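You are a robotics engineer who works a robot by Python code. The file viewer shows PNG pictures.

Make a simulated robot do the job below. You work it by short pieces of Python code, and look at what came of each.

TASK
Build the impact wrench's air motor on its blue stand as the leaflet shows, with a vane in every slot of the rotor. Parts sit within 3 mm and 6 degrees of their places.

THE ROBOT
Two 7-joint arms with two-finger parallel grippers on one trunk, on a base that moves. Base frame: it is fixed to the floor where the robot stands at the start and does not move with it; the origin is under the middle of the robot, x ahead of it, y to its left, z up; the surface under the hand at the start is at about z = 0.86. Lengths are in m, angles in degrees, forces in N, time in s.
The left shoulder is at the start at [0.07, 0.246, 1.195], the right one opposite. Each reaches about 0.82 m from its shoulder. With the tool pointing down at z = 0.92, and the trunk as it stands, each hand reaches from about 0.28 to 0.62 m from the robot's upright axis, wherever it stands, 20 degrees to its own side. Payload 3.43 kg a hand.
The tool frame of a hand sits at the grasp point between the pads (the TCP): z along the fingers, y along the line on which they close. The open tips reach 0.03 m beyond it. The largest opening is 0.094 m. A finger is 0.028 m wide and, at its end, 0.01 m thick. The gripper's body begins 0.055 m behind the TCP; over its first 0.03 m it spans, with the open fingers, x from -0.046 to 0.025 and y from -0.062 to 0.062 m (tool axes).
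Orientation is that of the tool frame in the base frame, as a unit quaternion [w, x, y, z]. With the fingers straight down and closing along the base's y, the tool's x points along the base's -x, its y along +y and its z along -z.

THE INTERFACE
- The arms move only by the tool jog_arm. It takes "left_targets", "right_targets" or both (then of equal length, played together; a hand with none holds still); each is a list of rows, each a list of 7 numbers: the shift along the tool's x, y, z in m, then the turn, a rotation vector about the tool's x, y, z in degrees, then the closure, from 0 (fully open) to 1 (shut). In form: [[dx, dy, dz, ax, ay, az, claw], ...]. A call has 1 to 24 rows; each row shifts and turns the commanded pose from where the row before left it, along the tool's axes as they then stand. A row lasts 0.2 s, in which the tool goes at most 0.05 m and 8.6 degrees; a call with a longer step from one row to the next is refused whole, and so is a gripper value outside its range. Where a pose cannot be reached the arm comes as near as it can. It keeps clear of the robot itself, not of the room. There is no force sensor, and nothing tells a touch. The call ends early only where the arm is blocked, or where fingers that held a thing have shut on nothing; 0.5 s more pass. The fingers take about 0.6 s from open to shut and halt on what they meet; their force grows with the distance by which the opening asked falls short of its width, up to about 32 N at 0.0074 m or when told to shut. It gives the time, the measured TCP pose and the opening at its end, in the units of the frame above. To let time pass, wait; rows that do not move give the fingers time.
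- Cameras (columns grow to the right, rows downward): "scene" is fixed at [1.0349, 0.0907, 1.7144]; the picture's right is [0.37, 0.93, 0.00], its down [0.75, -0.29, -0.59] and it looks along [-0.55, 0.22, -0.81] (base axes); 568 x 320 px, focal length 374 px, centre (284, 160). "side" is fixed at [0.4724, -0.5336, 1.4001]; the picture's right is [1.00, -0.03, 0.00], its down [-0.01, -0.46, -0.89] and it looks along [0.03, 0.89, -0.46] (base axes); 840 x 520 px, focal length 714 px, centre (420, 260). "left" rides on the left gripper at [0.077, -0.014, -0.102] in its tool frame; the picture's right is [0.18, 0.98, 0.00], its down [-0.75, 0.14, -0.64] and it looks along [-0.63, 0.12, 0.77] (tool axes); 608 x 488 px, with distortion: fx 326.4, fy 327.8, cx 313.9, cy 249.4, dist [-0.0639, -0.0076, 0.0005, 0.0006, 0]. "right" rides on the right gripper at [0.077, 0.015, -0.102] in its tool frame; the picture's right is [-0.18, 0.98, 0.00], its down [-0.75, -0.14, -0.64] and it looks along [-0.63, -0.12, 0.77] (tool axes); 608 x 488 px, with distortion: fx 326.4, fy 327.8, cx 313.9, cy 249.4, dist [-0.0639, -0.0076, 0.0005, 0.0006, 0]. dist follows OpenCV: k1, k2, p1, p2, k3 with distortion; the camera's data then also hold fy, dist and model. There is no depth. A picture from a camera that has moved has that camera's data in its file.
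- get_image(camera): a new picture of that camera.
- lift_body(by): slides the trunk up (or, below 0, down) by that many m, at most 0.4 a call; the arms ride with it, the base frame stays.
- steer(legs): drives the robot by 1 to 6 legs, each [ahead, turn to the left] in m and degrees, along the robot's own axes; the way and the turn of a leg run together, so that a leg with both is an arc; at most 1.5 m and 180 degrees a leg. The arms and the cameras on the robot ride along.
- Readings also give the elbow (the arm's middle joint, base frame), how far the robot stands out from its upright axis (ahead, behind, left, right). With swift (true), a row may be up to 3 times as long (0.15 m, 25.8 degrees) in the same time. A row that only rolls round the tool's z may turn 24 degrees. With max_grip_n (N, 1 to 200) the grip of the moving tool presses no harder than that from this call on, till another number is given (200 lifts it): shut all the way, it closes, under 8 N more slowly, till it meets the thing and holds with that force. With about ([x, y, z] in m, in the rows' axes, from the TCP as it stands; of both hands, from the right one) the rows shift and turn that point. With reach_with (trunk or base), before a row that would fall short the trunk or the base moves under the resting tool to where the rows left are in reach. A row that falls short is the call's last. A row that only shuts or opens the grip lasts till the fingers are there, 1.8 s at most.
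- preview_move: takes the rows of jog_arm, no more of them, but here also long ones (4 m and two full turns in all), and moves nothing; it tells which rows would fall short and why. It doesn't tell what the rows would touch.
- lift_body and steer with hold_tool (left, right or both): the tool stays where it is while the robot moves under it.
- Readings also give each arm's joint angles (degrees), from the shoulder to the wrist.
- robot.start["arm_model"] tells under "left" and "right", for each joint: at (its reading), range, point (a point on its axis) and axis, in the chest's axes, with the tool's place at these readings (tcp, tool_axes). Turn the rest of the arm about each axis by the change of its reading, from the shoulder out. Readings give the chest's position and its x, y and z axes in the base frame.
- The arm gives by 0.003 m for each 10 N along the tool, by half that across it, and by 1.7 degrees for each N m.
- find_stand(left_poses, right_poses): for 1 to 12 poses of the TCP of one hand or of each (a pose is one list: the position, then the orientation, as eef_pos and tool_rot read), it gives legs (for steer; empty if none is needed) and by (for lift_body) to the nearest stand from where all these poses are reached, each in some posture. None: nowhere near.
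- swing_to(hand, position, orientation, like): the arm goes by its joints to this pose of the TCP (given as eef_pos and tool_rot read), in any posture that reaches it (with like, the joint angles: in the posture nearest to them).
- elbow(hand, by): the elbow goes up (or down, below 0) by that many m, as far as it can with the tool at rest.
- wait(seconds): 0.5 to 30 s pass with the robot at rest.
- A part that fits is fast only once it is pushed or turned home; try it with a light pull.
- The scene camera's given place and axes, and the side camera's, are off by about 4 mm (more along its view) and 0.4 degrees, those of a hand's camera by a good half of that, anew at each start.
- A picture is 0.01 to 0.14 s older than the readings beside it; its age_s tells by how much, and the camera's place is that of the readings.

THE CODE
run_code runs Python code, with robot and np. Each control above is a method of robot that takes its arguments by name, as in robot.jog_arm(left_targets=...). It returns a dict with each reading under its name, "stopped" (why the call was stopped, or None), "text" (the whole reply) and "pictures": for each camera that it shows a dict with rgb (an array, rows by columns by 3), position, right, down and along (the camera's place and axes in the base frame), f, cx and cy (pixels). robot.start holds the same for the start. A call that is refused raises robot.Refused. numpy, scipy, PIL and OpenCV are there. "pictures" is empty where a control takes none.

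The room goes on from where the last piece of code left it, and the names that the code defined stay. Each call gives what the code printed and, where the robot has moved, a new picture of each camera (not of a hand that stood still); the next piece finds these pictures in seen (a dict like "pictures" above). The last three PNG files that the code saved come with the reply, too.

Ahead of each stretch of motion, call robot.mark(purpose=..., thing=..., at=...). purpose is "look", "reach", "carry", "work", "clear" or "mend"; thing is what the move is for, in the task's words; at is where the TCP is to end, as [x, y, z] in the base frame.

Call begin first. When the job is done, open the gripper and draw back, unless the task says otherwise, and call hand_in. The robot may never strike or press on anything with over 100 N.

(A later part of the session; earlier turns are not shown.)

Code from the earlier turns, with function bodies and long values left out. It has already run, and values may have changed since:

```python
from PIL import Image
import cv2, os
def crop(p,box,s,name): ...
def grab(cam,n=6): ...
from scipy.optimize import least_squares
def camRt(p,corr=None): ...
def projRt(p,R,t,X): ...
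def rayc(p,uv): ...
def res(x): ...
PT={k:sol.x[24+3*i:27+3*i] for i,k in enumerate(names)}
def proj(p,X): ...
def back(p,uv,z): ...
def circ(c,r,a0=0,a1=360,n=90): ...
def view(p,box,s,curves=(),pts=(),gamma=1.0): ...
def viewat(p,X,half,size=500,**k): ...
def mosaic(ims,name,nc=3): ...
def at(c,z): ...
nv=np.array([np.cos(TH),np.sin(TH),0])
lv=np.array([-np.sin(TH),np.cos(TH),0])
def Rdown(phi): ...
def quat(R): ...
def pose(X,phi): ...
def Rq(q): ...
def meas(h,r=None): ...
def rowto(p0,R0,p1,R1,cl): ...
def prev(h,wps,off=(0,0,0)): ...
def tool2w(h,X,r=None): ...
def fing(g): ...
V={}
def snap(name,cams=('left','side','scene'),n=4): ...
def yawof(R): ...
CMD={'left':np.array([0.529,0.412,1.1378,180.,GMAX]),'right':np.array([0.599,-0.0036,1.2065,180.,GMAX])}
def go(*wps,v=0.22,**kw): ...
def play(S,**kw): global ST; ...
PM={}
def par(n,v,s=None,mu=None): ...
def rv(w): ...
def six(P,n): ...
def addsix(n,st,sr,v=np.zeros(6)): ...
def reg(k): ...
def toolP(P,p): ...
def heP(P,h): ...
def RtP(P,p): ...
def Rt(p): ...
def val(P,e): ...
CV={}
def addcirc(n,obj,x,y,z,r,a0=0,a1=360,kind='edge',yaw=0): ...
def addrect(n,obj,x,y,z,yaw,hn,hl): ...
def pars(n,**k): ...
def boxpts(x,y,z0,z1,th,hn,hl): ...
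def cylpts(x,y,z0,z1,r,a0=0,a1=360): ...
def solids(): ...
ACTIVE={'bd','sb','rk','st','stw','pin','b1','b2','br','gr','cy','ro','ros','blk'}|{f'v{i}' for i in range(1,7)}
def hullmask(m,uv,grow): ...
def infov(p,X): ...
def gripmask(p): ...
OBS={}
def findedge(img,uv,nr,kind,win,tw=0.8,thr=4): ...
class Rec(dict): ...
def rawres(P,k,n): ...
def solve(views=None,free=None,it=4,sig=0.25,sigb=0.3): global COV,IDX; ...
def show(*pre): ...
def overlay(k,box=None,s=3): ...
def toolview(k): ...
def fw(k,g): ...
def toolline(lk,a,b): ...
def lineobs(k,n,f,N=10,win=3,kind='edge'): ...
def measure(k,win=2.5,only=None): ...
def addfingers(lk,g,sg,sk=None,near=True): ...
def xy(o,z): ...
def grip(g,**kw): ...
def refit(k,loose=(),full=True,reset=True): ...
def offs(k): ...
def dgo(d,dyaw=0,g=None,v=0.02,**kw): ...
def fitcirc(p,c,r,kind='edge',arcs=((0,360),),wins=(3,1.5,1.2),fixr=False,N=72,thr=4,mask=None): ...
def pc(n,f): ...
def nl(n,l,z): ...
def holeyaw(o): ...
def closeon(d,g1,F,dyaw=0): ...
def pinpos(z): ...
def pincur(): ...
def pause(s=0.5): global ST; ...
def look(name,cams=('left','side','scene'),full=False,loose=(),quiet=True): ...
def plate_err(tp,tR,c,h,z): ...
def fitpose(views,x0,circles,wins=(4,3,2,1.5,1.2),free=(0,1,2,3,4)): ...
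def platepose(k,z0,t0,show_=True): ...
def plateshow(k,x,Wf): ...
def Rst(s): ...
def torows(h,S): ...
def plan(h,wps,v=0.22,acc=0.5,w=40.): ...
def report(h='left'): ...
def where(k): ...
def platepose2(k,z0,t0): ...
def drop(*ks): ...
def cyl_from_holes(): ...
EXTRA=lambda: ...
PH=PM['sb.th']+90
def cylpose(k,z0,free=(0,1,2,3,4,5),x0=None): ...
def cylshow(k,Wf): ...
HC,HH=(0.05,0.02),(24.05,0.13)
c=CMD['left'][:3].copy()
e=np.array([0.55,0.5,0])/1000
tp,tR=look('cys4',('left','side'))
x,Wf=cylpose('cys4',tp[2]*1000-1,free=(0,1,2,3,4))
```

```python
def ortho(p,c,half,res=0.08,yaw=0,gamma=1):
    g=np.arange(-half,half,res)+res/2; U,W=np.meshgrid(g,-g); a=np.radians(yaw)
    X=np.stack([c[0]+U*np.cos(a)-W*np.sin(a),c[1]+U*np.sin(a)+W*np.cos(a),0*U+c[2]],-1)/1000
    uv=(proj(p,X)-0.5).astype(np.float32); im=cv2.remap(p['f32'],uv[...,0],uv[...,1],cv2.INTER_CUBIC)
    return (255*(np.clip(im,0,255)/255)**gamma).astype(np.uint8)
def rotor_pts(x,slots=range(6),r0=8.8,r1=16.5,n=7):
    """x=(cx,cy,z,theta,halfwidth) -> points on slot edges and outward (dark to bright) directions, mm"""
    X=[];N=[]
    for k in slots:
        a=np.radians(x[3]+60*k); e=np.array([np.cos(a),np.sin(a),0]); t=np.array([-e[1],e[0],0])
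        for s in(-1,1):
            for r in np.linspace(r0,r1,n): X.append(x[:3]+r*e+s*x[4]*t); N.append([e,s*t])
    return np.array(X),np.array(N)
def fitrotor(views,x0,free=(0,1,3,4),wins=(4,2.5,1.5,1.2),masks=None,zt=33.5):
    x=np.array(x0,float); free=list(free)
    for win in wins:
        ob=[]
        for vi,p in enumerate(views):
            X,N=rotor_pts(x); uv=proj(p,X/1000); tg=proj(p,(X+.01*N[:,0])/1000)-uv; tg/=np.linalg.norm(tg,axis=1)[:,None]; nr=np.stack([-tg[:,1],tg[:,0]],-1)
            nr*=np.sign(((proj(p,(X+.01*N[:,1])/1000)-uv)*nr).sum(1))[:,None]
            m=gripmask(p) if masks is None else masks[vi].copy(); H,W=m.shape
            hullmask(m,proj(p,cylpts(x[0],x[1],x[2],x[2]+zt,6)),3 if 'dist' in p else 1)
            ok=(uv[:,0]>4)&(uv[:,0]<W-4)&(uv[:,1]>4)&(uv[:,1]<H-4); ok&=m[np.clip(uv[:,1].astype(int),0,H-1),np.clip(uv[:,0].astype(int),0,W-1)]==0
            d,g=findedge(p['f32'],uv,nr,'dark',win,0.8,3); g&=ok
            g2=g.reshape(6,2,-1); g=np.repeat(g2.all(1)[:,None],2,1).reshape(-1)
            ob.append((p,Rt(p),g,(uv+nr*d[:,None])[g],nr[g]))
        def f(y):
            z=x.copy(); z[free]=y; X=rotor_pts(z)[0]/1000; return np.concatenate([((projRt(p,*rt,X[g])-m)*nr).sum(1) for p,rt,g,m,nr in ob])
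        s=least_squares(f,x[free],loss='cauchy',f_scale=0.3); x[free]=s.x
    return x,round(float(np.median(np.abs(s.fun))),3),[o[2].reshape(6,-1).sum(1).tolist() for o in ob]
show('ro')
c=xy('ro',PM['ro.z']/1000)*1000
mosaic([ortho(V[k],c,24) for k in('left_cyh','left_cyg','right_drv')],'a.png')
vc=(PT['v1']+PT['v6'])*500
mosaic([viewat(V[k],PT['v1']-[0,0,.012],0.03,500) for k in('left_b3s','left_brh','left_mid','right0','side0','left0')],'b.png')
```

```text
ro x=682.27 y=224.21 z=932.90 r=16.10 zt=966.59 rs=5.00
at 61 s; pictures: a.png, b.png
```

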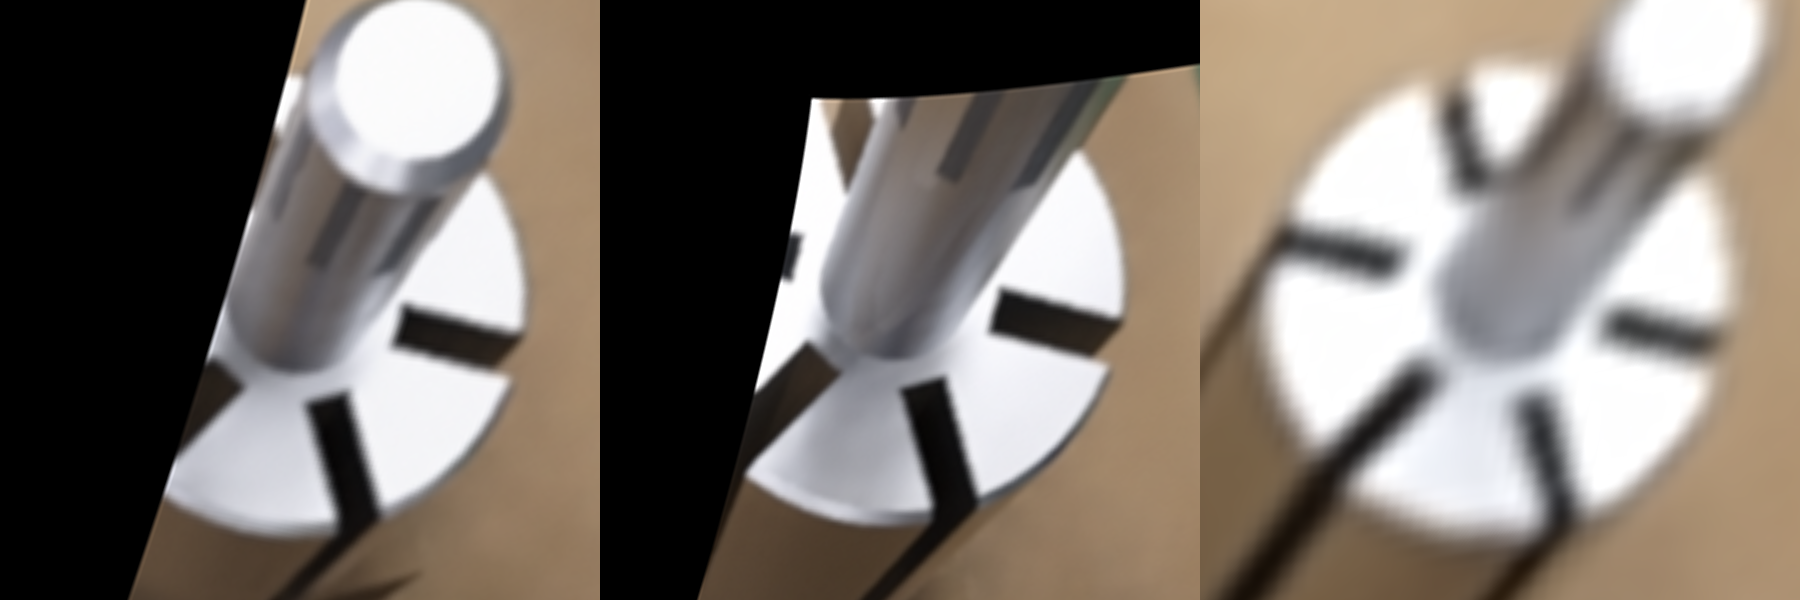

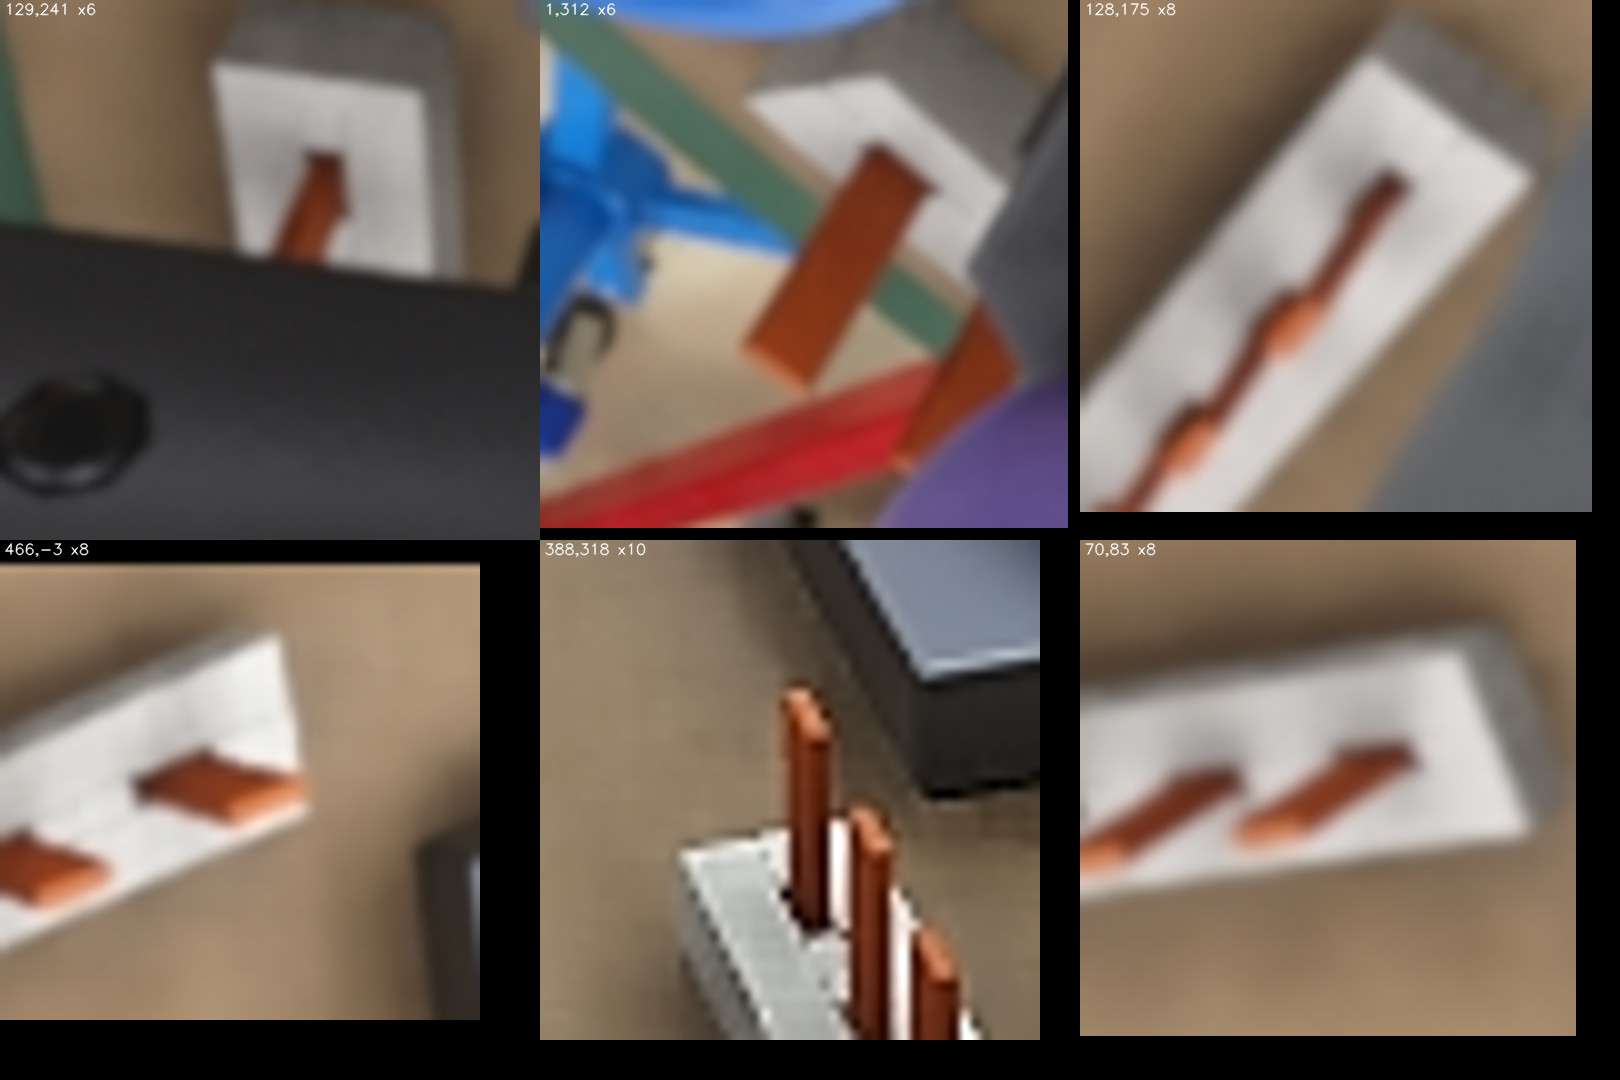

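```python
CV.pop('ro_o')
for key in [q for q in OBS if q[1]=='ro_o']: OBS.pop(key)
drop('left_cyg','left_cys2','left_cys4')
xr,r,n=fitrotor([V['left_cyh'],V['right_drv']],[*c,47,1.75],free=(0,1,3,4),wins=(5,3,2,1.5)); print(xr,r,n)
for k in('left_cyh','left_cyd'): print(fitrotor([V[k]],xr,wins=(5,3,2,1.5)))
ph=xr[3]+60+0.2; print(ph); assert abs(ph-107)<4
robot.mark(purpose='clear',thing='cylinder',at=xy('st',1.02).tolist())
s=CMD['left'].copy(); s[2]+=0.0015; s[4]=0.066; s2=s.copy(); s2[4]=0.074
play(np.array([s,s2]))
HELD=[]; ACTIVE.add('cyP')
robot.mark(purpose='reach',thing='rotor',at=xy('ro',0.968).tolist())
c=CMD['left'][:3].copy(); OFF=np.array([2.6,-0.7,1.2])/1000
go((at(c,1.03),None,0.074,0.022,0.09),(xy('ro',1.035)-OFF,ph,0.034,0.02,0.18),(xy('ro',1.003)-OFF,ph,0.032,0,0.05))
tp,tR=look('roh',quiet=False)
print(fitrotor([V['left_roh']],xr)); pc('top',fitcirc(V['left_roh'],[*xr[:2],PM['ro.zt']],5,'edge'))
Image.fromarray(overlay('left_roh',(0,0,608,340),3)).save('a.png')
```

```text
[682.3874 224.3278 932.8979  44.7601   1.724 ] 0.149 [[0, 0, 0, 0, 14, 14], [0, 4, 10, 8, 10, 8]]
(array([682.248 , 224.2169, 932.8979,  45.3855,   1.7336]), 0.056, [[0, 0, 0, 0, 14, 14]])
(array([682.0846, 225.3791, 932.8979,  45.2912,   1.8514]), 0.116, [[0, 2, 2, 12, 14, 14]])
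104.96005174873473
2 rows t=61.4 stop=None cmd=[  0.5312   0.3144   0.9653 105.6739   0.074    0.    ] meas-cmd=[ 2.7 -2.3 -0.2] [-0.18  0.14 -0.08] gap=0.0744 q=[131.6, 70.6, 37.2, 121.2, 69.6, 86.3, 124.4]
11 rows t=64.9 stop=None cmd=[  0.6797   0.2249   1.0018 104.9601   0.032    0.    ] meas-cmd=[2.8 1.  1.3] [-0.07 -0.09 -0.26] gap=0.033 q=[115.7, 37.0, 52.7, 85.3, 88.2, 85.5, 117.9]
{'bd0': (35, 0.09, 0.05), 'bd2': (8, 0.07, 0.04), 'bd3': (34, -0.05, 0.06), 'rk0': (70, 0.23, 0.06), 'rk1': (7, 0.49, 0.17), 'rk2': (14, 0.01, 0.12), 'rk3': (9, -0.31, 0.13), 'b2_r': (13, -0.02, 0.06), 'ro_t': (19, -0.67, 0.82)}
left_roh tool [ 682.61  224.49 1003.16] -cmd [ 2.94 -0.42  1.36] rot [-0.   -0.   -0.26]
 9 curves
(array([682.2947, 223.1934, 932.8979,  45.2589,   1.6397]), 0.071, [[14, 14, 14, 8, 0, 6]])
top [681.88 224.09 966.59] r 5.62 res 0.329 n 58
at 65 s; pictures: scene, left, side, a.png
```

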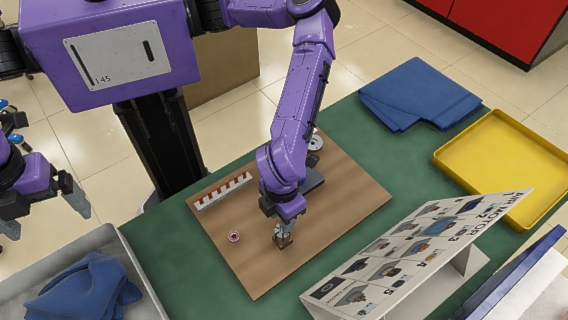

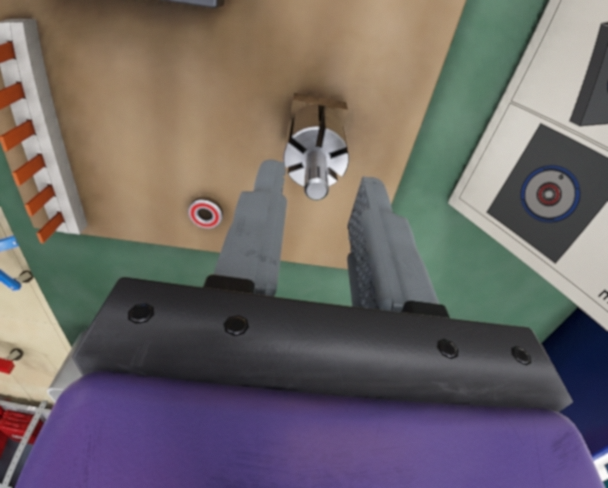

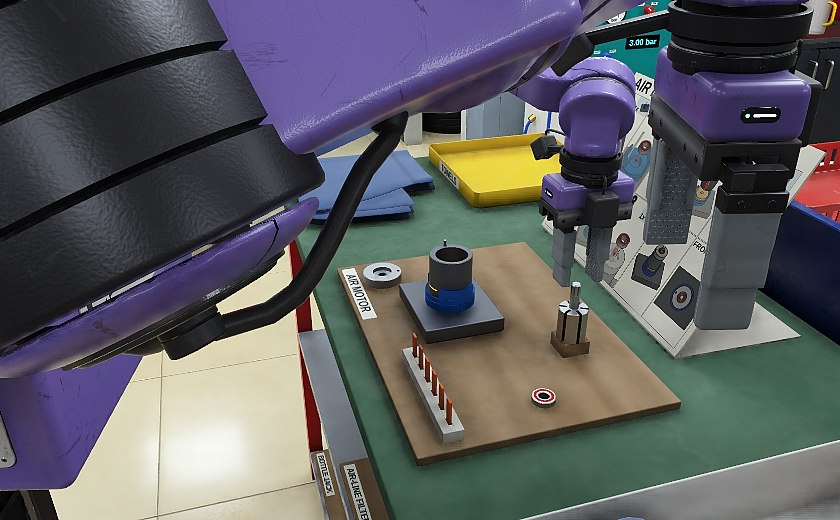

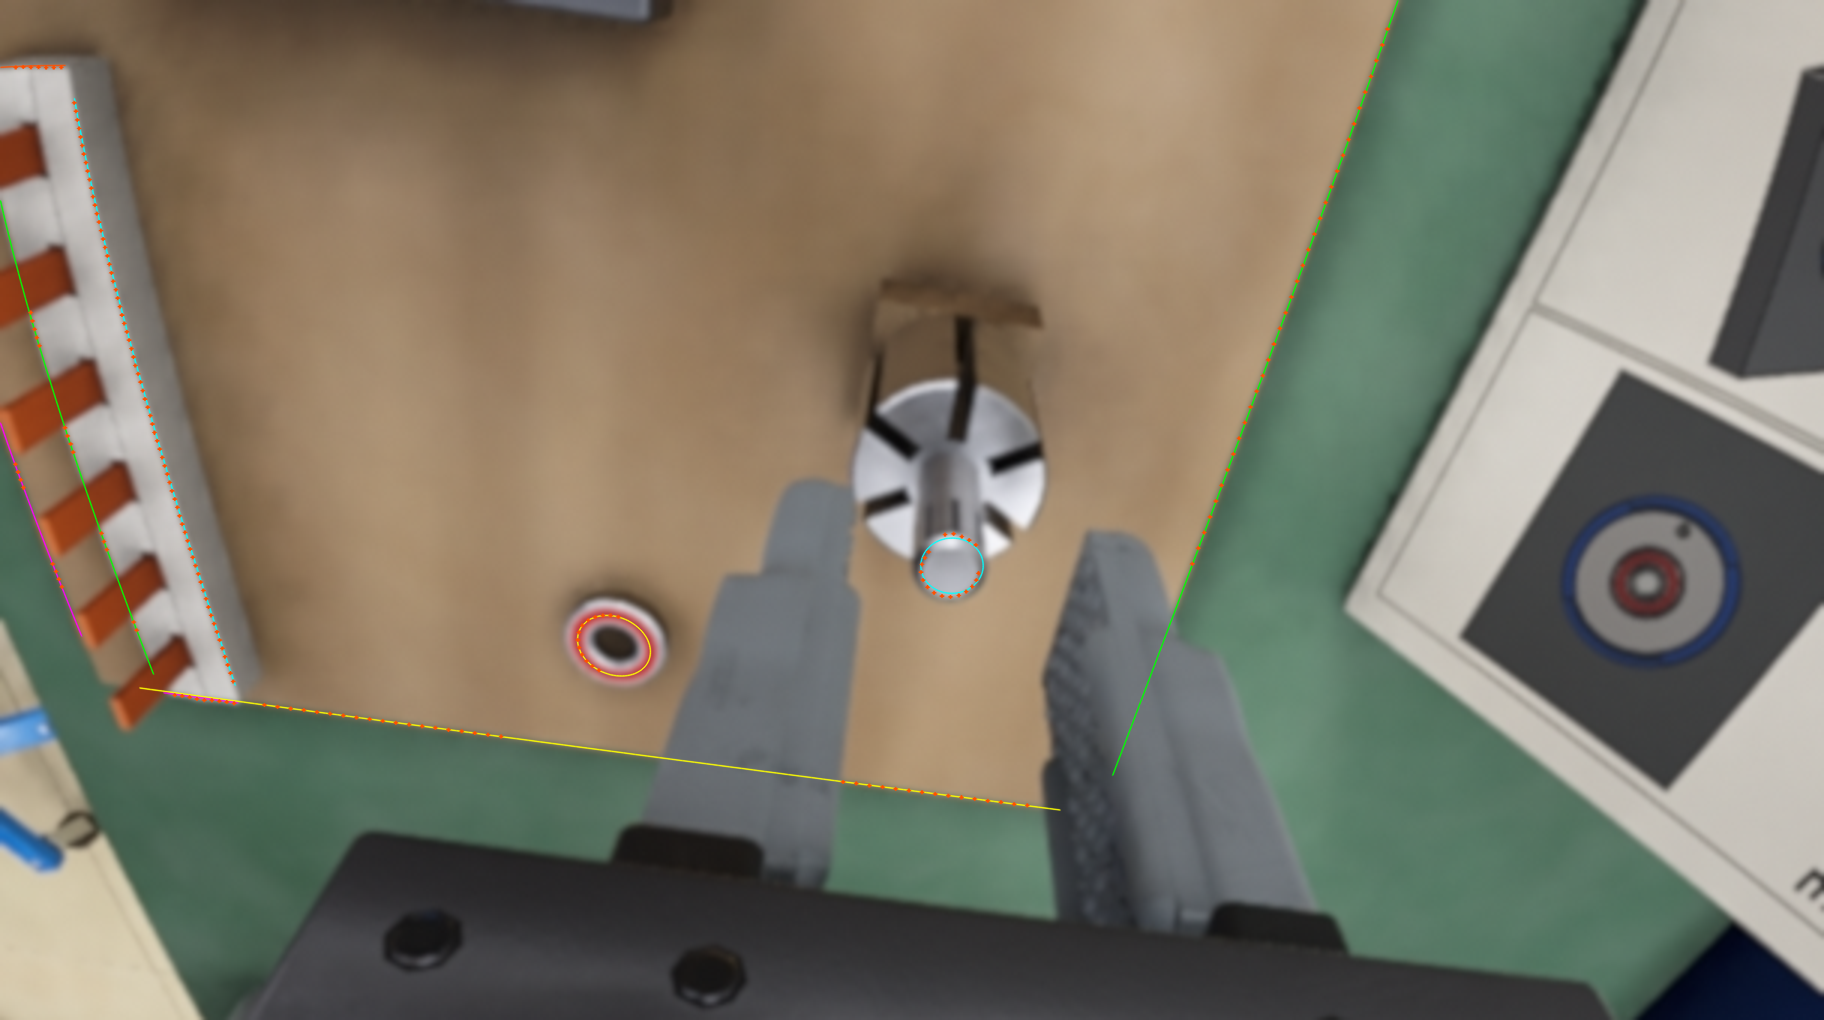

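```python
OBS.pop(('left_roh','ro_t'),None); CV['ro_t']=('none',)+CV['ro_t'][1:]
xr,r,n=fitrotor([V['left_roh'],V['left_cyh'],V['right_drv']],[682.3,223.8,934,45.3,1.7],free=(0,1,2,3,4),wins=(3,2,1.5,1.2)); print(xr,r,n)
par('ro.x',xr[0]); par('ro.y',xr[1]); par('ro.z',xr[2])
assert 932.5<xr[2]<936
T=xy('ro',(xr[2]+34)/1000); print(T)
go((T-offs('left_roh')+[0.0006,0,0],xr[3]+60.2,0.030),v=0.035)
tp,tR=look('rod',('left',))
xt,r,n=fitrotor([V['left_rod']],xr); print(xt,r,n)
b=(xt[:3]/1000-tp)@tR*1000; print('rotor in tool',b)
assert 31.5<b[2]<37 and np.hypot(*b[:2])<3
closeon(tR@np.array([b[0],b[1],0])/1000,0.024,200)
for o in('ro','ros'): ACTIVE.discard(o)
HELD=[cylpts(0,0,33,80,19),cylpts(0,0,0,35,7)]
tp,tR=look('rog')
xt,r,n=fitrotor([V['left_rog']],xr); print(xt,r,n); print('rotor in tool',(xt[:3]/1000-tp)@tR*1000)
mosaic([viewat(toolview('left_rog'),[0,0,.04],0.04,800),viewat(V['side_rog'],xy('ro',0.925),0.06,800)],'a.png')
```

```text
[682.0047 223.7489 934.2687  45.2094   1.6749] 0.098 [[14, 14, 14, 4, 0, 6], [0, 0, 0, 0, 14, 14], [0, 4, 10, 8, 10, 8]]
[0.682  0.2237 0.9683]
6 rows t=66.6 stop=None cmd=[  0.6797   0.2242   0.9669 105.4094   0.03     0.    ] meas-cmd=[ 2.4 -1.6  1.2] [ 0.09 -0.07 -0.3 ] gap=0.0299 q=[111.7, 36.5, 52.6, 84.9, 87.4, 81.4, 120.8]
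left_rod tool [682.31 222.91 968.47] -cmd [ 2.64 -1.26  1.56] rot [-0.03 -0.03 -0.15] 5 curves
[681.9564 223.7118 934.2687  45.2058   1.7489] 0.043 [[10, 14, 8, 4, 0, 0]]
rotor in tool [ 0.8817 -0.1386 34.1978]
2 rows t=67.6 stop=None cmd=[  0.6793   0.225    0.9669 105.4094   0.       0.    ] meas-cmd=[ 2.3 -2.   1. ] [ 0.09 -0.07 -0.3 ] gap=0.0116 q=[111.7, 36.6, 52.5, 85.0, 87.4, 81.4, 120.8]
left_rog tool [681.72 223.31 968.28] -cmd [ 2.42 -1.68  1.37] rot [-0.01 -0.03 -0.15] 5 curves
numpy/_core/fromnumeric.py:3860: RuntimeWarning: Mean of empty slice.
  return _methods._mean(a, axis=axis, dtype=dtype,
numpy/_core/_methods.py:144: RuntimeWarning: invalid value encountered in scalar divide
  ret = ret.dtype.type(ret / rcount)
[682.0047 223.7489 934.2687  45.2094   1.6749] nan [[0, 0, 0, 0, 0, 0]]
rotor in tool [ 0.3597  0.3747 34.0109]
at 68 s; pictures: scene, left, side, a.png
```

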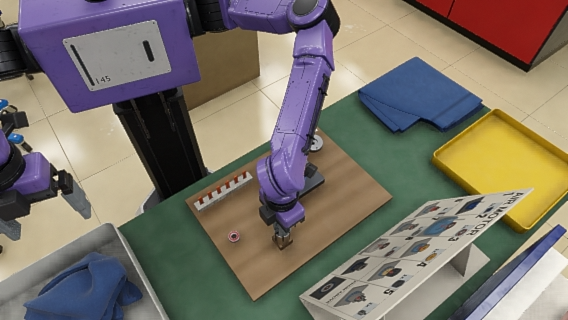

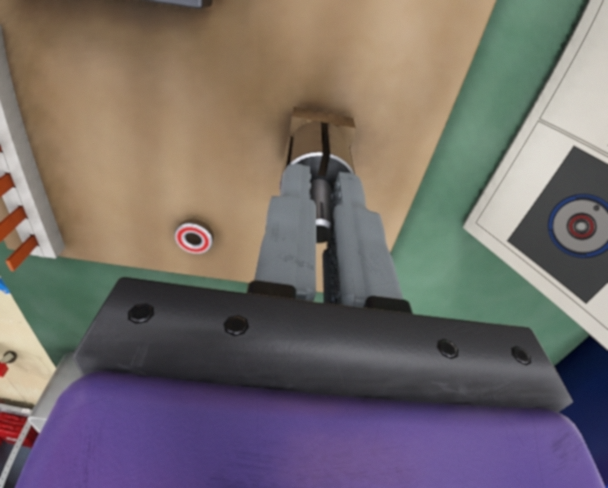

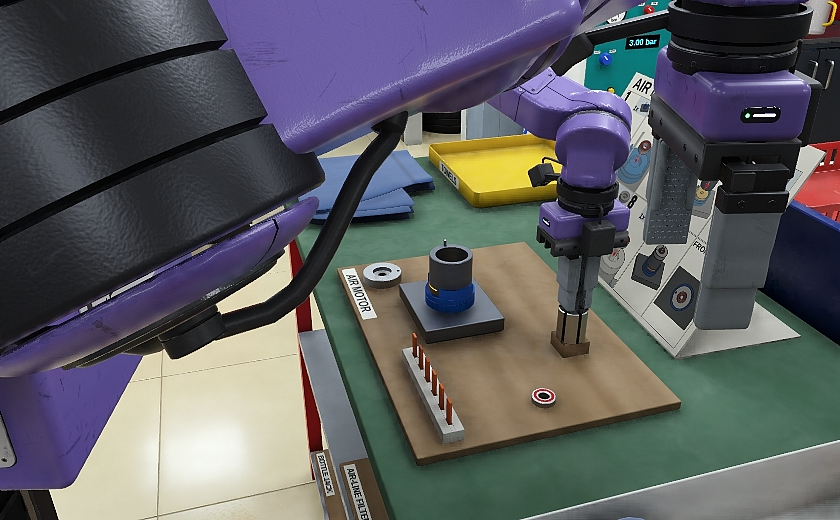

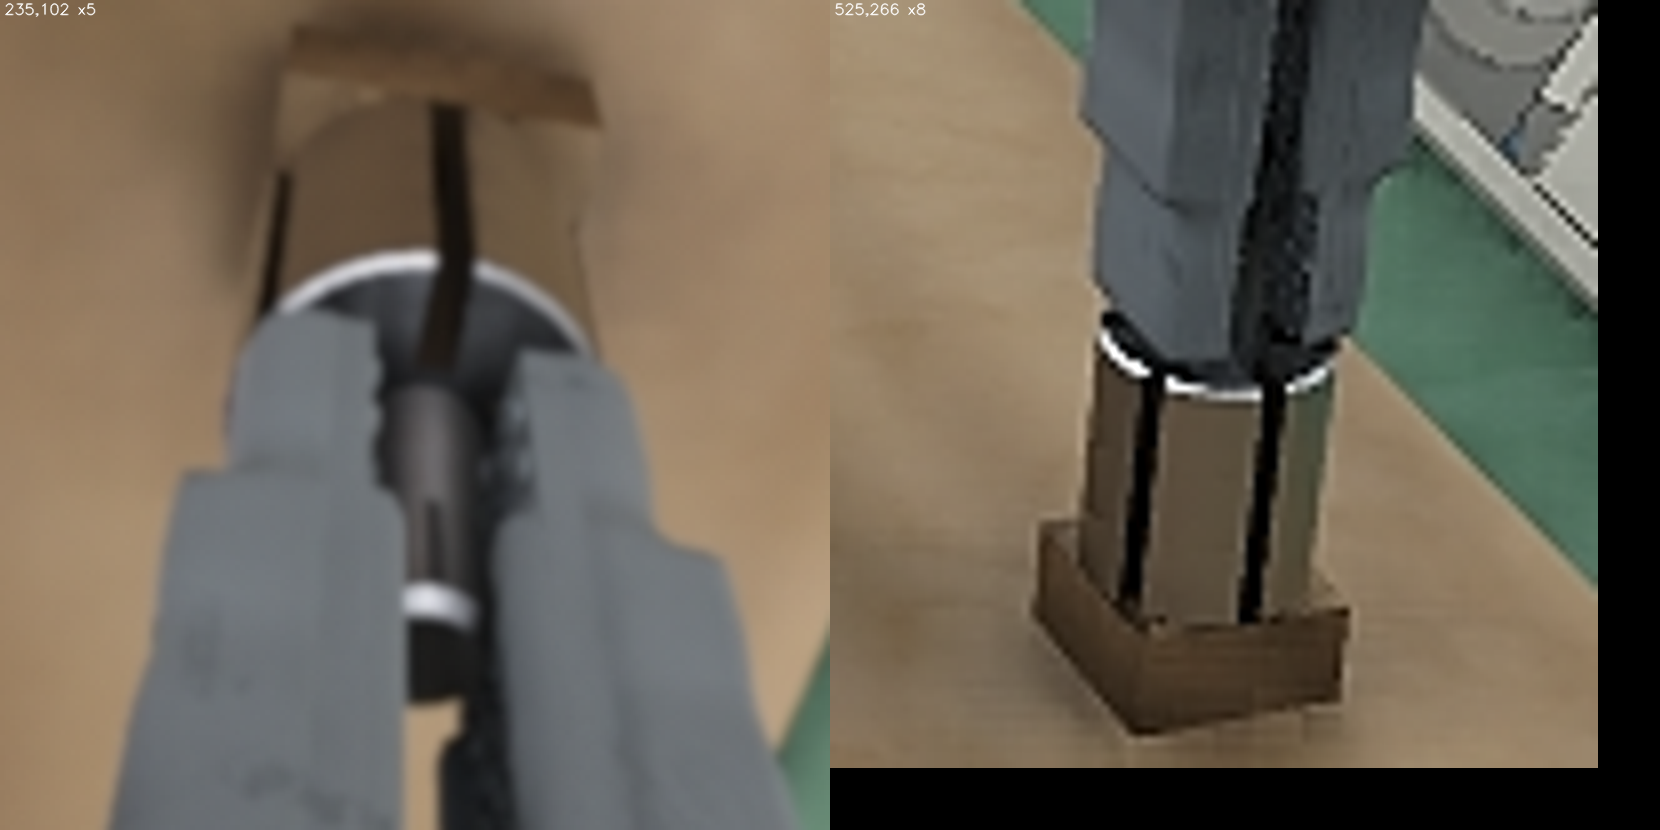

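```python
robot.mark(purpose='carry',thing='rotor',at=xy('st',1.0).tolist())
OFF=np.array([2.9,-1.1,1.2])/1000
c=CMD['left'][:3].copy(); T=xy('st',1.0495)-0.00045*lv+0.0001*nv
go((c+[0,0,0.02],None,0,0.004,0.025),(at(c,1.095),None,0,0.05,0.16),(at(T,1.095)-OFF,PH+0.2,0,0.018,0.16),(T-OFF,PH+0.2,0,0,0.03))
tp,tR=look('ros',quiet=False)
def rot_err(tp,tR):
    for z in(34,78,93):
        d=(tp+tR@np.array([0.35,0,z])/1000-xy('st',0))*1000; print(f'tool z {z}: n {d@nv:.2f} l {d@lv:.2f} z {d[2]:.2f}',end=' | ')
    print(); d[2]=0; return -d/1000
e=rot_err(tp,tR)
def rotshow(k):
    tp,tR=toolP(PM,V['left_'+k]); cur=[tp+circ([.00035,0,z/1000],r)@tR.T for z,r in((34,.018),(78,.018),(93,.006))]+[circ(xy('st',.9663)-0.003*lv+0.0006*nv,.0217)]
    mosaic([viewat(V['left_'+k],tp-[0,0,.07],0.045,800,curves=cur,gamma=.8),viewat(V['side_'+k],tp-[0,0,.07],0.06,800,curves=cur,gamma=.8)],'a.png',2)
rotshow('ros')
```

```text
19 rows t=71.9 stop=None cmd=[  0.5305   0.3131   1.0483 105.5739   0.       0.    ] meas-cmd=[ 2.8 -1.6  0.5] [ 0.09 -0.07 -0.46] gap=0.0116 q=[144.0, 71.5, 38.7, 121.6, 72.4, 100.4, 116.4]
{'bd0': (57, 0.33, 0.04), 'bd2': (47, 0.1, 0.08), 'lb0': (16, -0.05, 0.06), 'lb2': (15, -0.22, 0.07), 'lb3': (10, -0.02, 0.06), 'sb0': (53, 0.32, 0.04), 'sb1': (52, 0.01, 0.1), 'sb2': (64, 0.02, 0.17), 'rk0': (19, 0.05, 0.21), 'rk1': (10, -0.08, 0.06), 'rk2': (11, -0.02, 0.07), 'st_f0': (6, -0.37, 0.13), 'st_w0': (14, 0.17, 0.15), 'st_f1': (15, 0.2, 0.59)}
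left_ros tool [ 532.83  312.64 1047.84] -cmd [ 2.37 -0.5  -0.46] rot [ 0.    0.07 -0.33]
 14 curves
tool z 34: n -0.30 l 0.63 z 1013.84 | tool z 78: n -0.35 l 0.64 z 969.84 | tool z 93: n -0.37 l 0.65 z 954.84 |
at 72 s; pictures: scene, left, side, a.png
```

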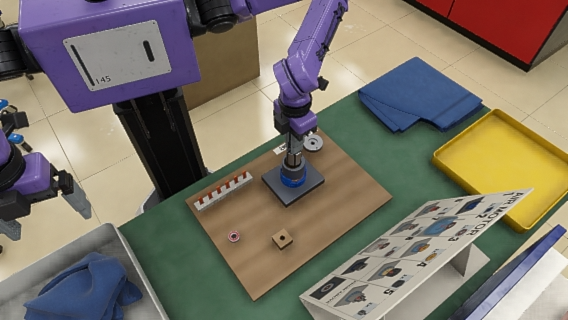

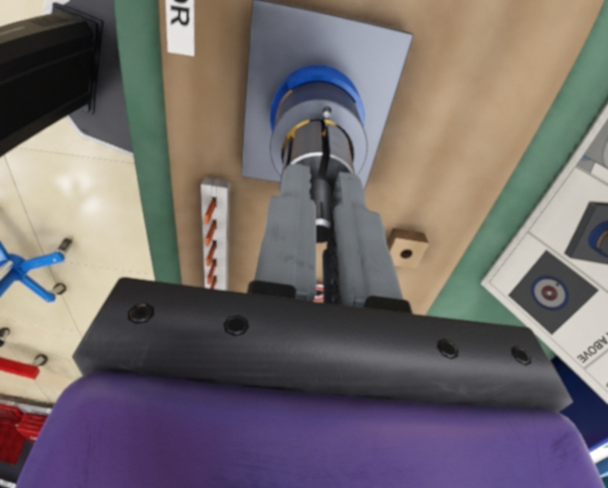

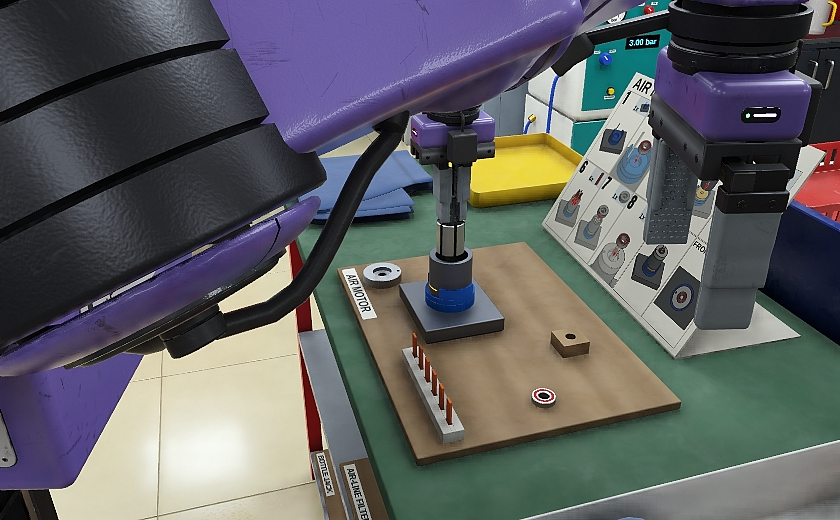

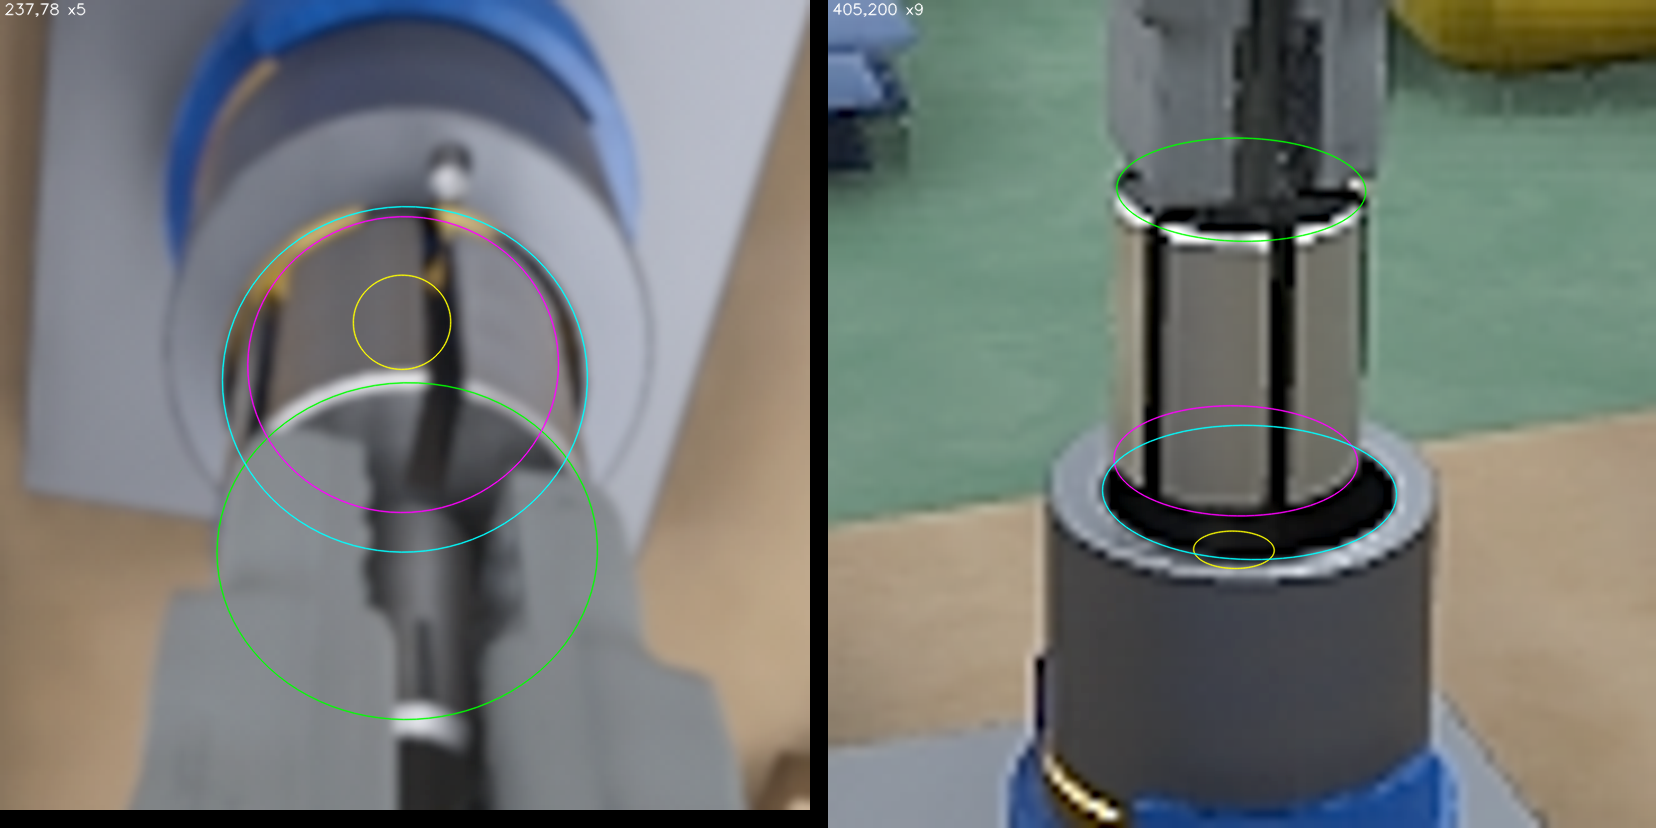

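```python
pc('rotor outer',fitcirc(V['left_cyh'],[xr[0],xr[1],xr[2]-0.4],18,'edge',arcs=((232,275),(295,335),(355,385)),N=144))
c=CMD['left'][:3].copy(); e=(-1.0*lv+0.6*nv)/1000
go((c+e+[0,0,-0.001],CMD['left'][3]+0.2,None,0,0.008),(c+e+[0,0,-0.007],None,None,0,0.01),(c+e+[0,0,-0.029],None,None,0,0.018))
tp,tR=look('ros2',('left','side'))
e=rot_err(tp,tR); rotshow('ros2')
```

```text
rotor outer [681.09 224.07 933.87] r 18.65 res 0.154 n 44
11 rows t=74.7 stop=None cmd=[  0.5313   0.3123   1.0193 105.7739   0.       0.    ] meas-cmd=[ 2.7 -0.4  0.2] [ 0.07  0.09 -0.09] gap=0.0116 q=[139.9, 71.0, 38.0, 121.6, 71.8, 95.2, 119.7]
left_ros2 tool [ 534.83  311.65 1019.34] -cmd [ 3.53 -0.69  0.04] rot [-0.04  0.01 -0.02] 14 curves
tool z 34: n 1.40 l -0.89 z 985.34 | tool z 78: n 1.38 l -0.92 z 941.34 | tool z 93: n 1.37 l -0.93 z 926.34 |
at 75 s; pictures: scene, left, side, a.png
```

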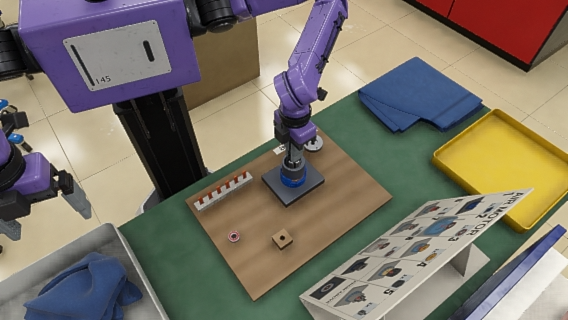

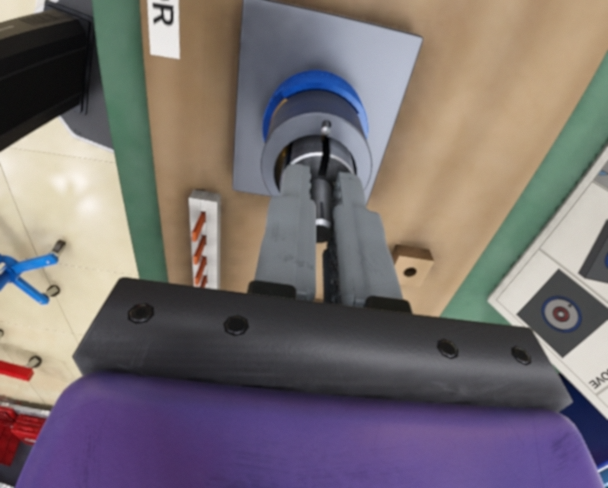

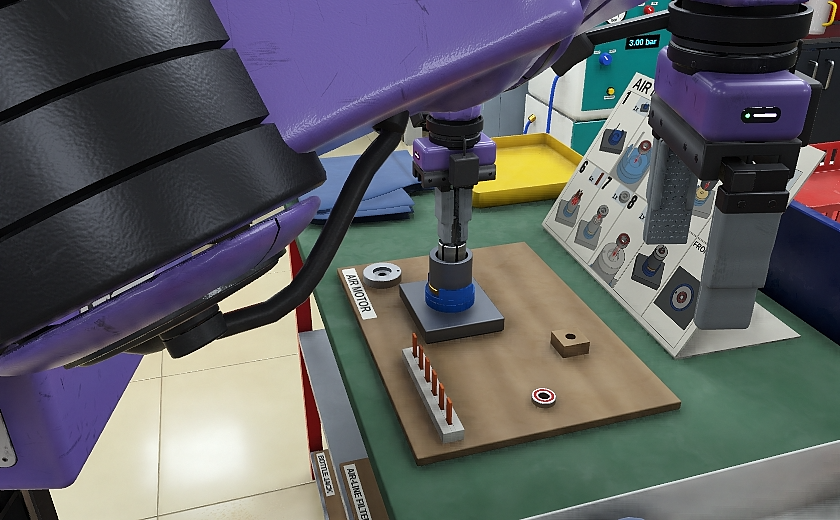

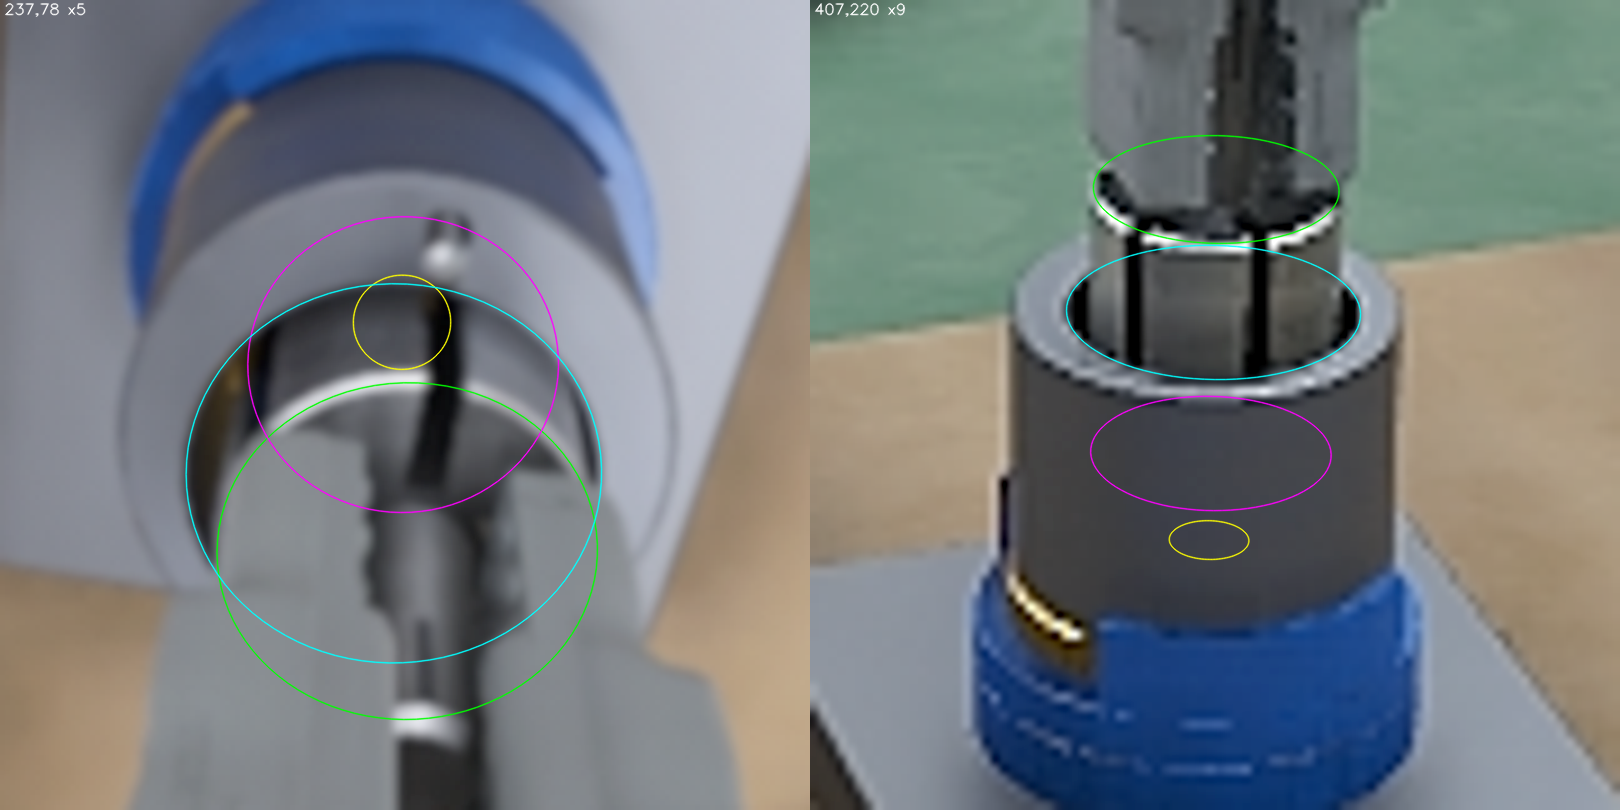

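```python
dgo(e+0.0001*nv-0.0001*lv+[0,0,-0.001])
tp,tR=look('ros3',('left',))
e=rot_err(tp,tR)
```

```text
1 rows t=75.3 stop=None cmd=[  0.5299   0.3128   1.0183 105.7739   0.       0.    ] meas-cmd=[ 4.1 -1.  -0.9] [ 0.07  0.09 -0.09] gap=0.0116 q=[140.0, 71.4, 37.9, 122.0, 71.5, 95.2, 119.8]
left_ros3 tool [ 533.51  311.85 1018.31] -cmd [ 3.65 -0.95  0.01] rot [-0.08  0.07 -0.03] 14 curves
tool z 34: n 0.13 l -0.36 z 984.31 | tool z 78: n 0.06 l -0.41 z 940.31 | tool z 93: n 0.03 l -0.43 z 925.31 |
at 75 s; pictures: scene, side
```

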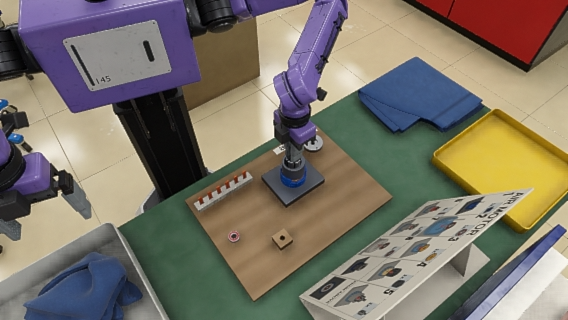

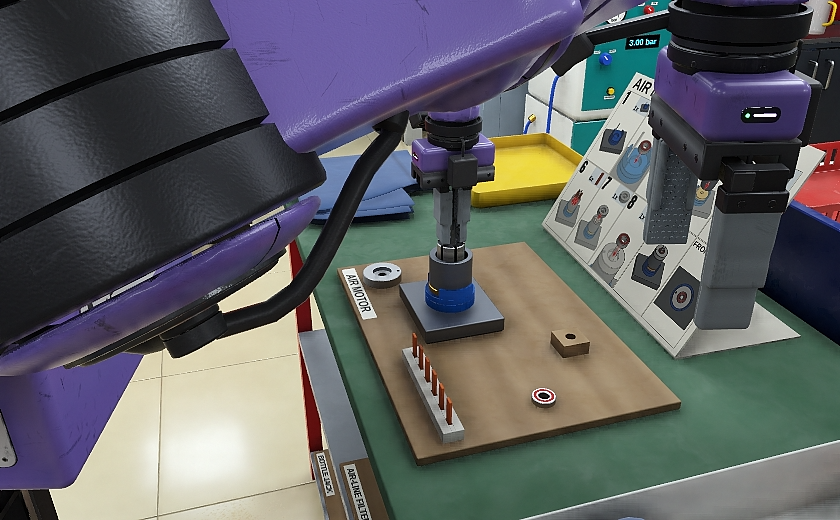

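```python
dgo(0.00015*lv+[0,0,-0.008],v=0.008)
tp,tR=look('ros4',('left',)); e=rot_err(tp,tR)
if offs('left_ros4')[2]<0.002:
    dgo(e*0.5+[0,0,-0.0115],v=0.009)
    tp,tR=look('ros5',('left','side')); e=rot_err(tp,tR); rotshow('ros5')
```

```text
6 rows t=76.7 stop=None cmd=[  0.5298   0.3129   1.0103 105.7739   0.       0.    ] meas-cmd=[ 2.6 -1.   0.7] [ 0.07  0.09 -0.09] gap=0.0116 q=[139.1, 71.4, 37.6, 122.2, 71.1, 94.1, 120.6]
left_ros4 tool [ 533.06  311.61 1011.25] -cmd [ 3.25 -1.34  0.95] rot [-0.03  0.08 -0.01] 14 curves
tool z 34: n -0.35 l -0.45 z 977.25 | tool z 78: n -0.42 l -0.46 z 933.25 | tool z 93: n -0.44 l -0.46 z 918.25 | 
7 rows t=78.3 stop=None cmd=[  0.53     0.3132   0.9988 105.7739   0.       0.    ] meas-cmd=[ 3. -2.  1.] [ 0.07  0.09 -0.09] gap=0.0116 q=[137.6, 71.3, 37.3, 122.2, 70.7, 92.2, 121.6]
left_ros5 tool [ 532.94  311.49 1000.25] -cmd [ 2.98 -1.74  1.45] rot [ 0.02 -0.02 -0.04] 14 curves
tool z 34: n -0.43 l -0.52 z 966.25 | tool z 78: n -0.41 l -0.51 z 922.25 | tool z 93: n -0.41 l -0.51 z 907.25 |
at 78 s; pictures: scene, left, side, a.png
```

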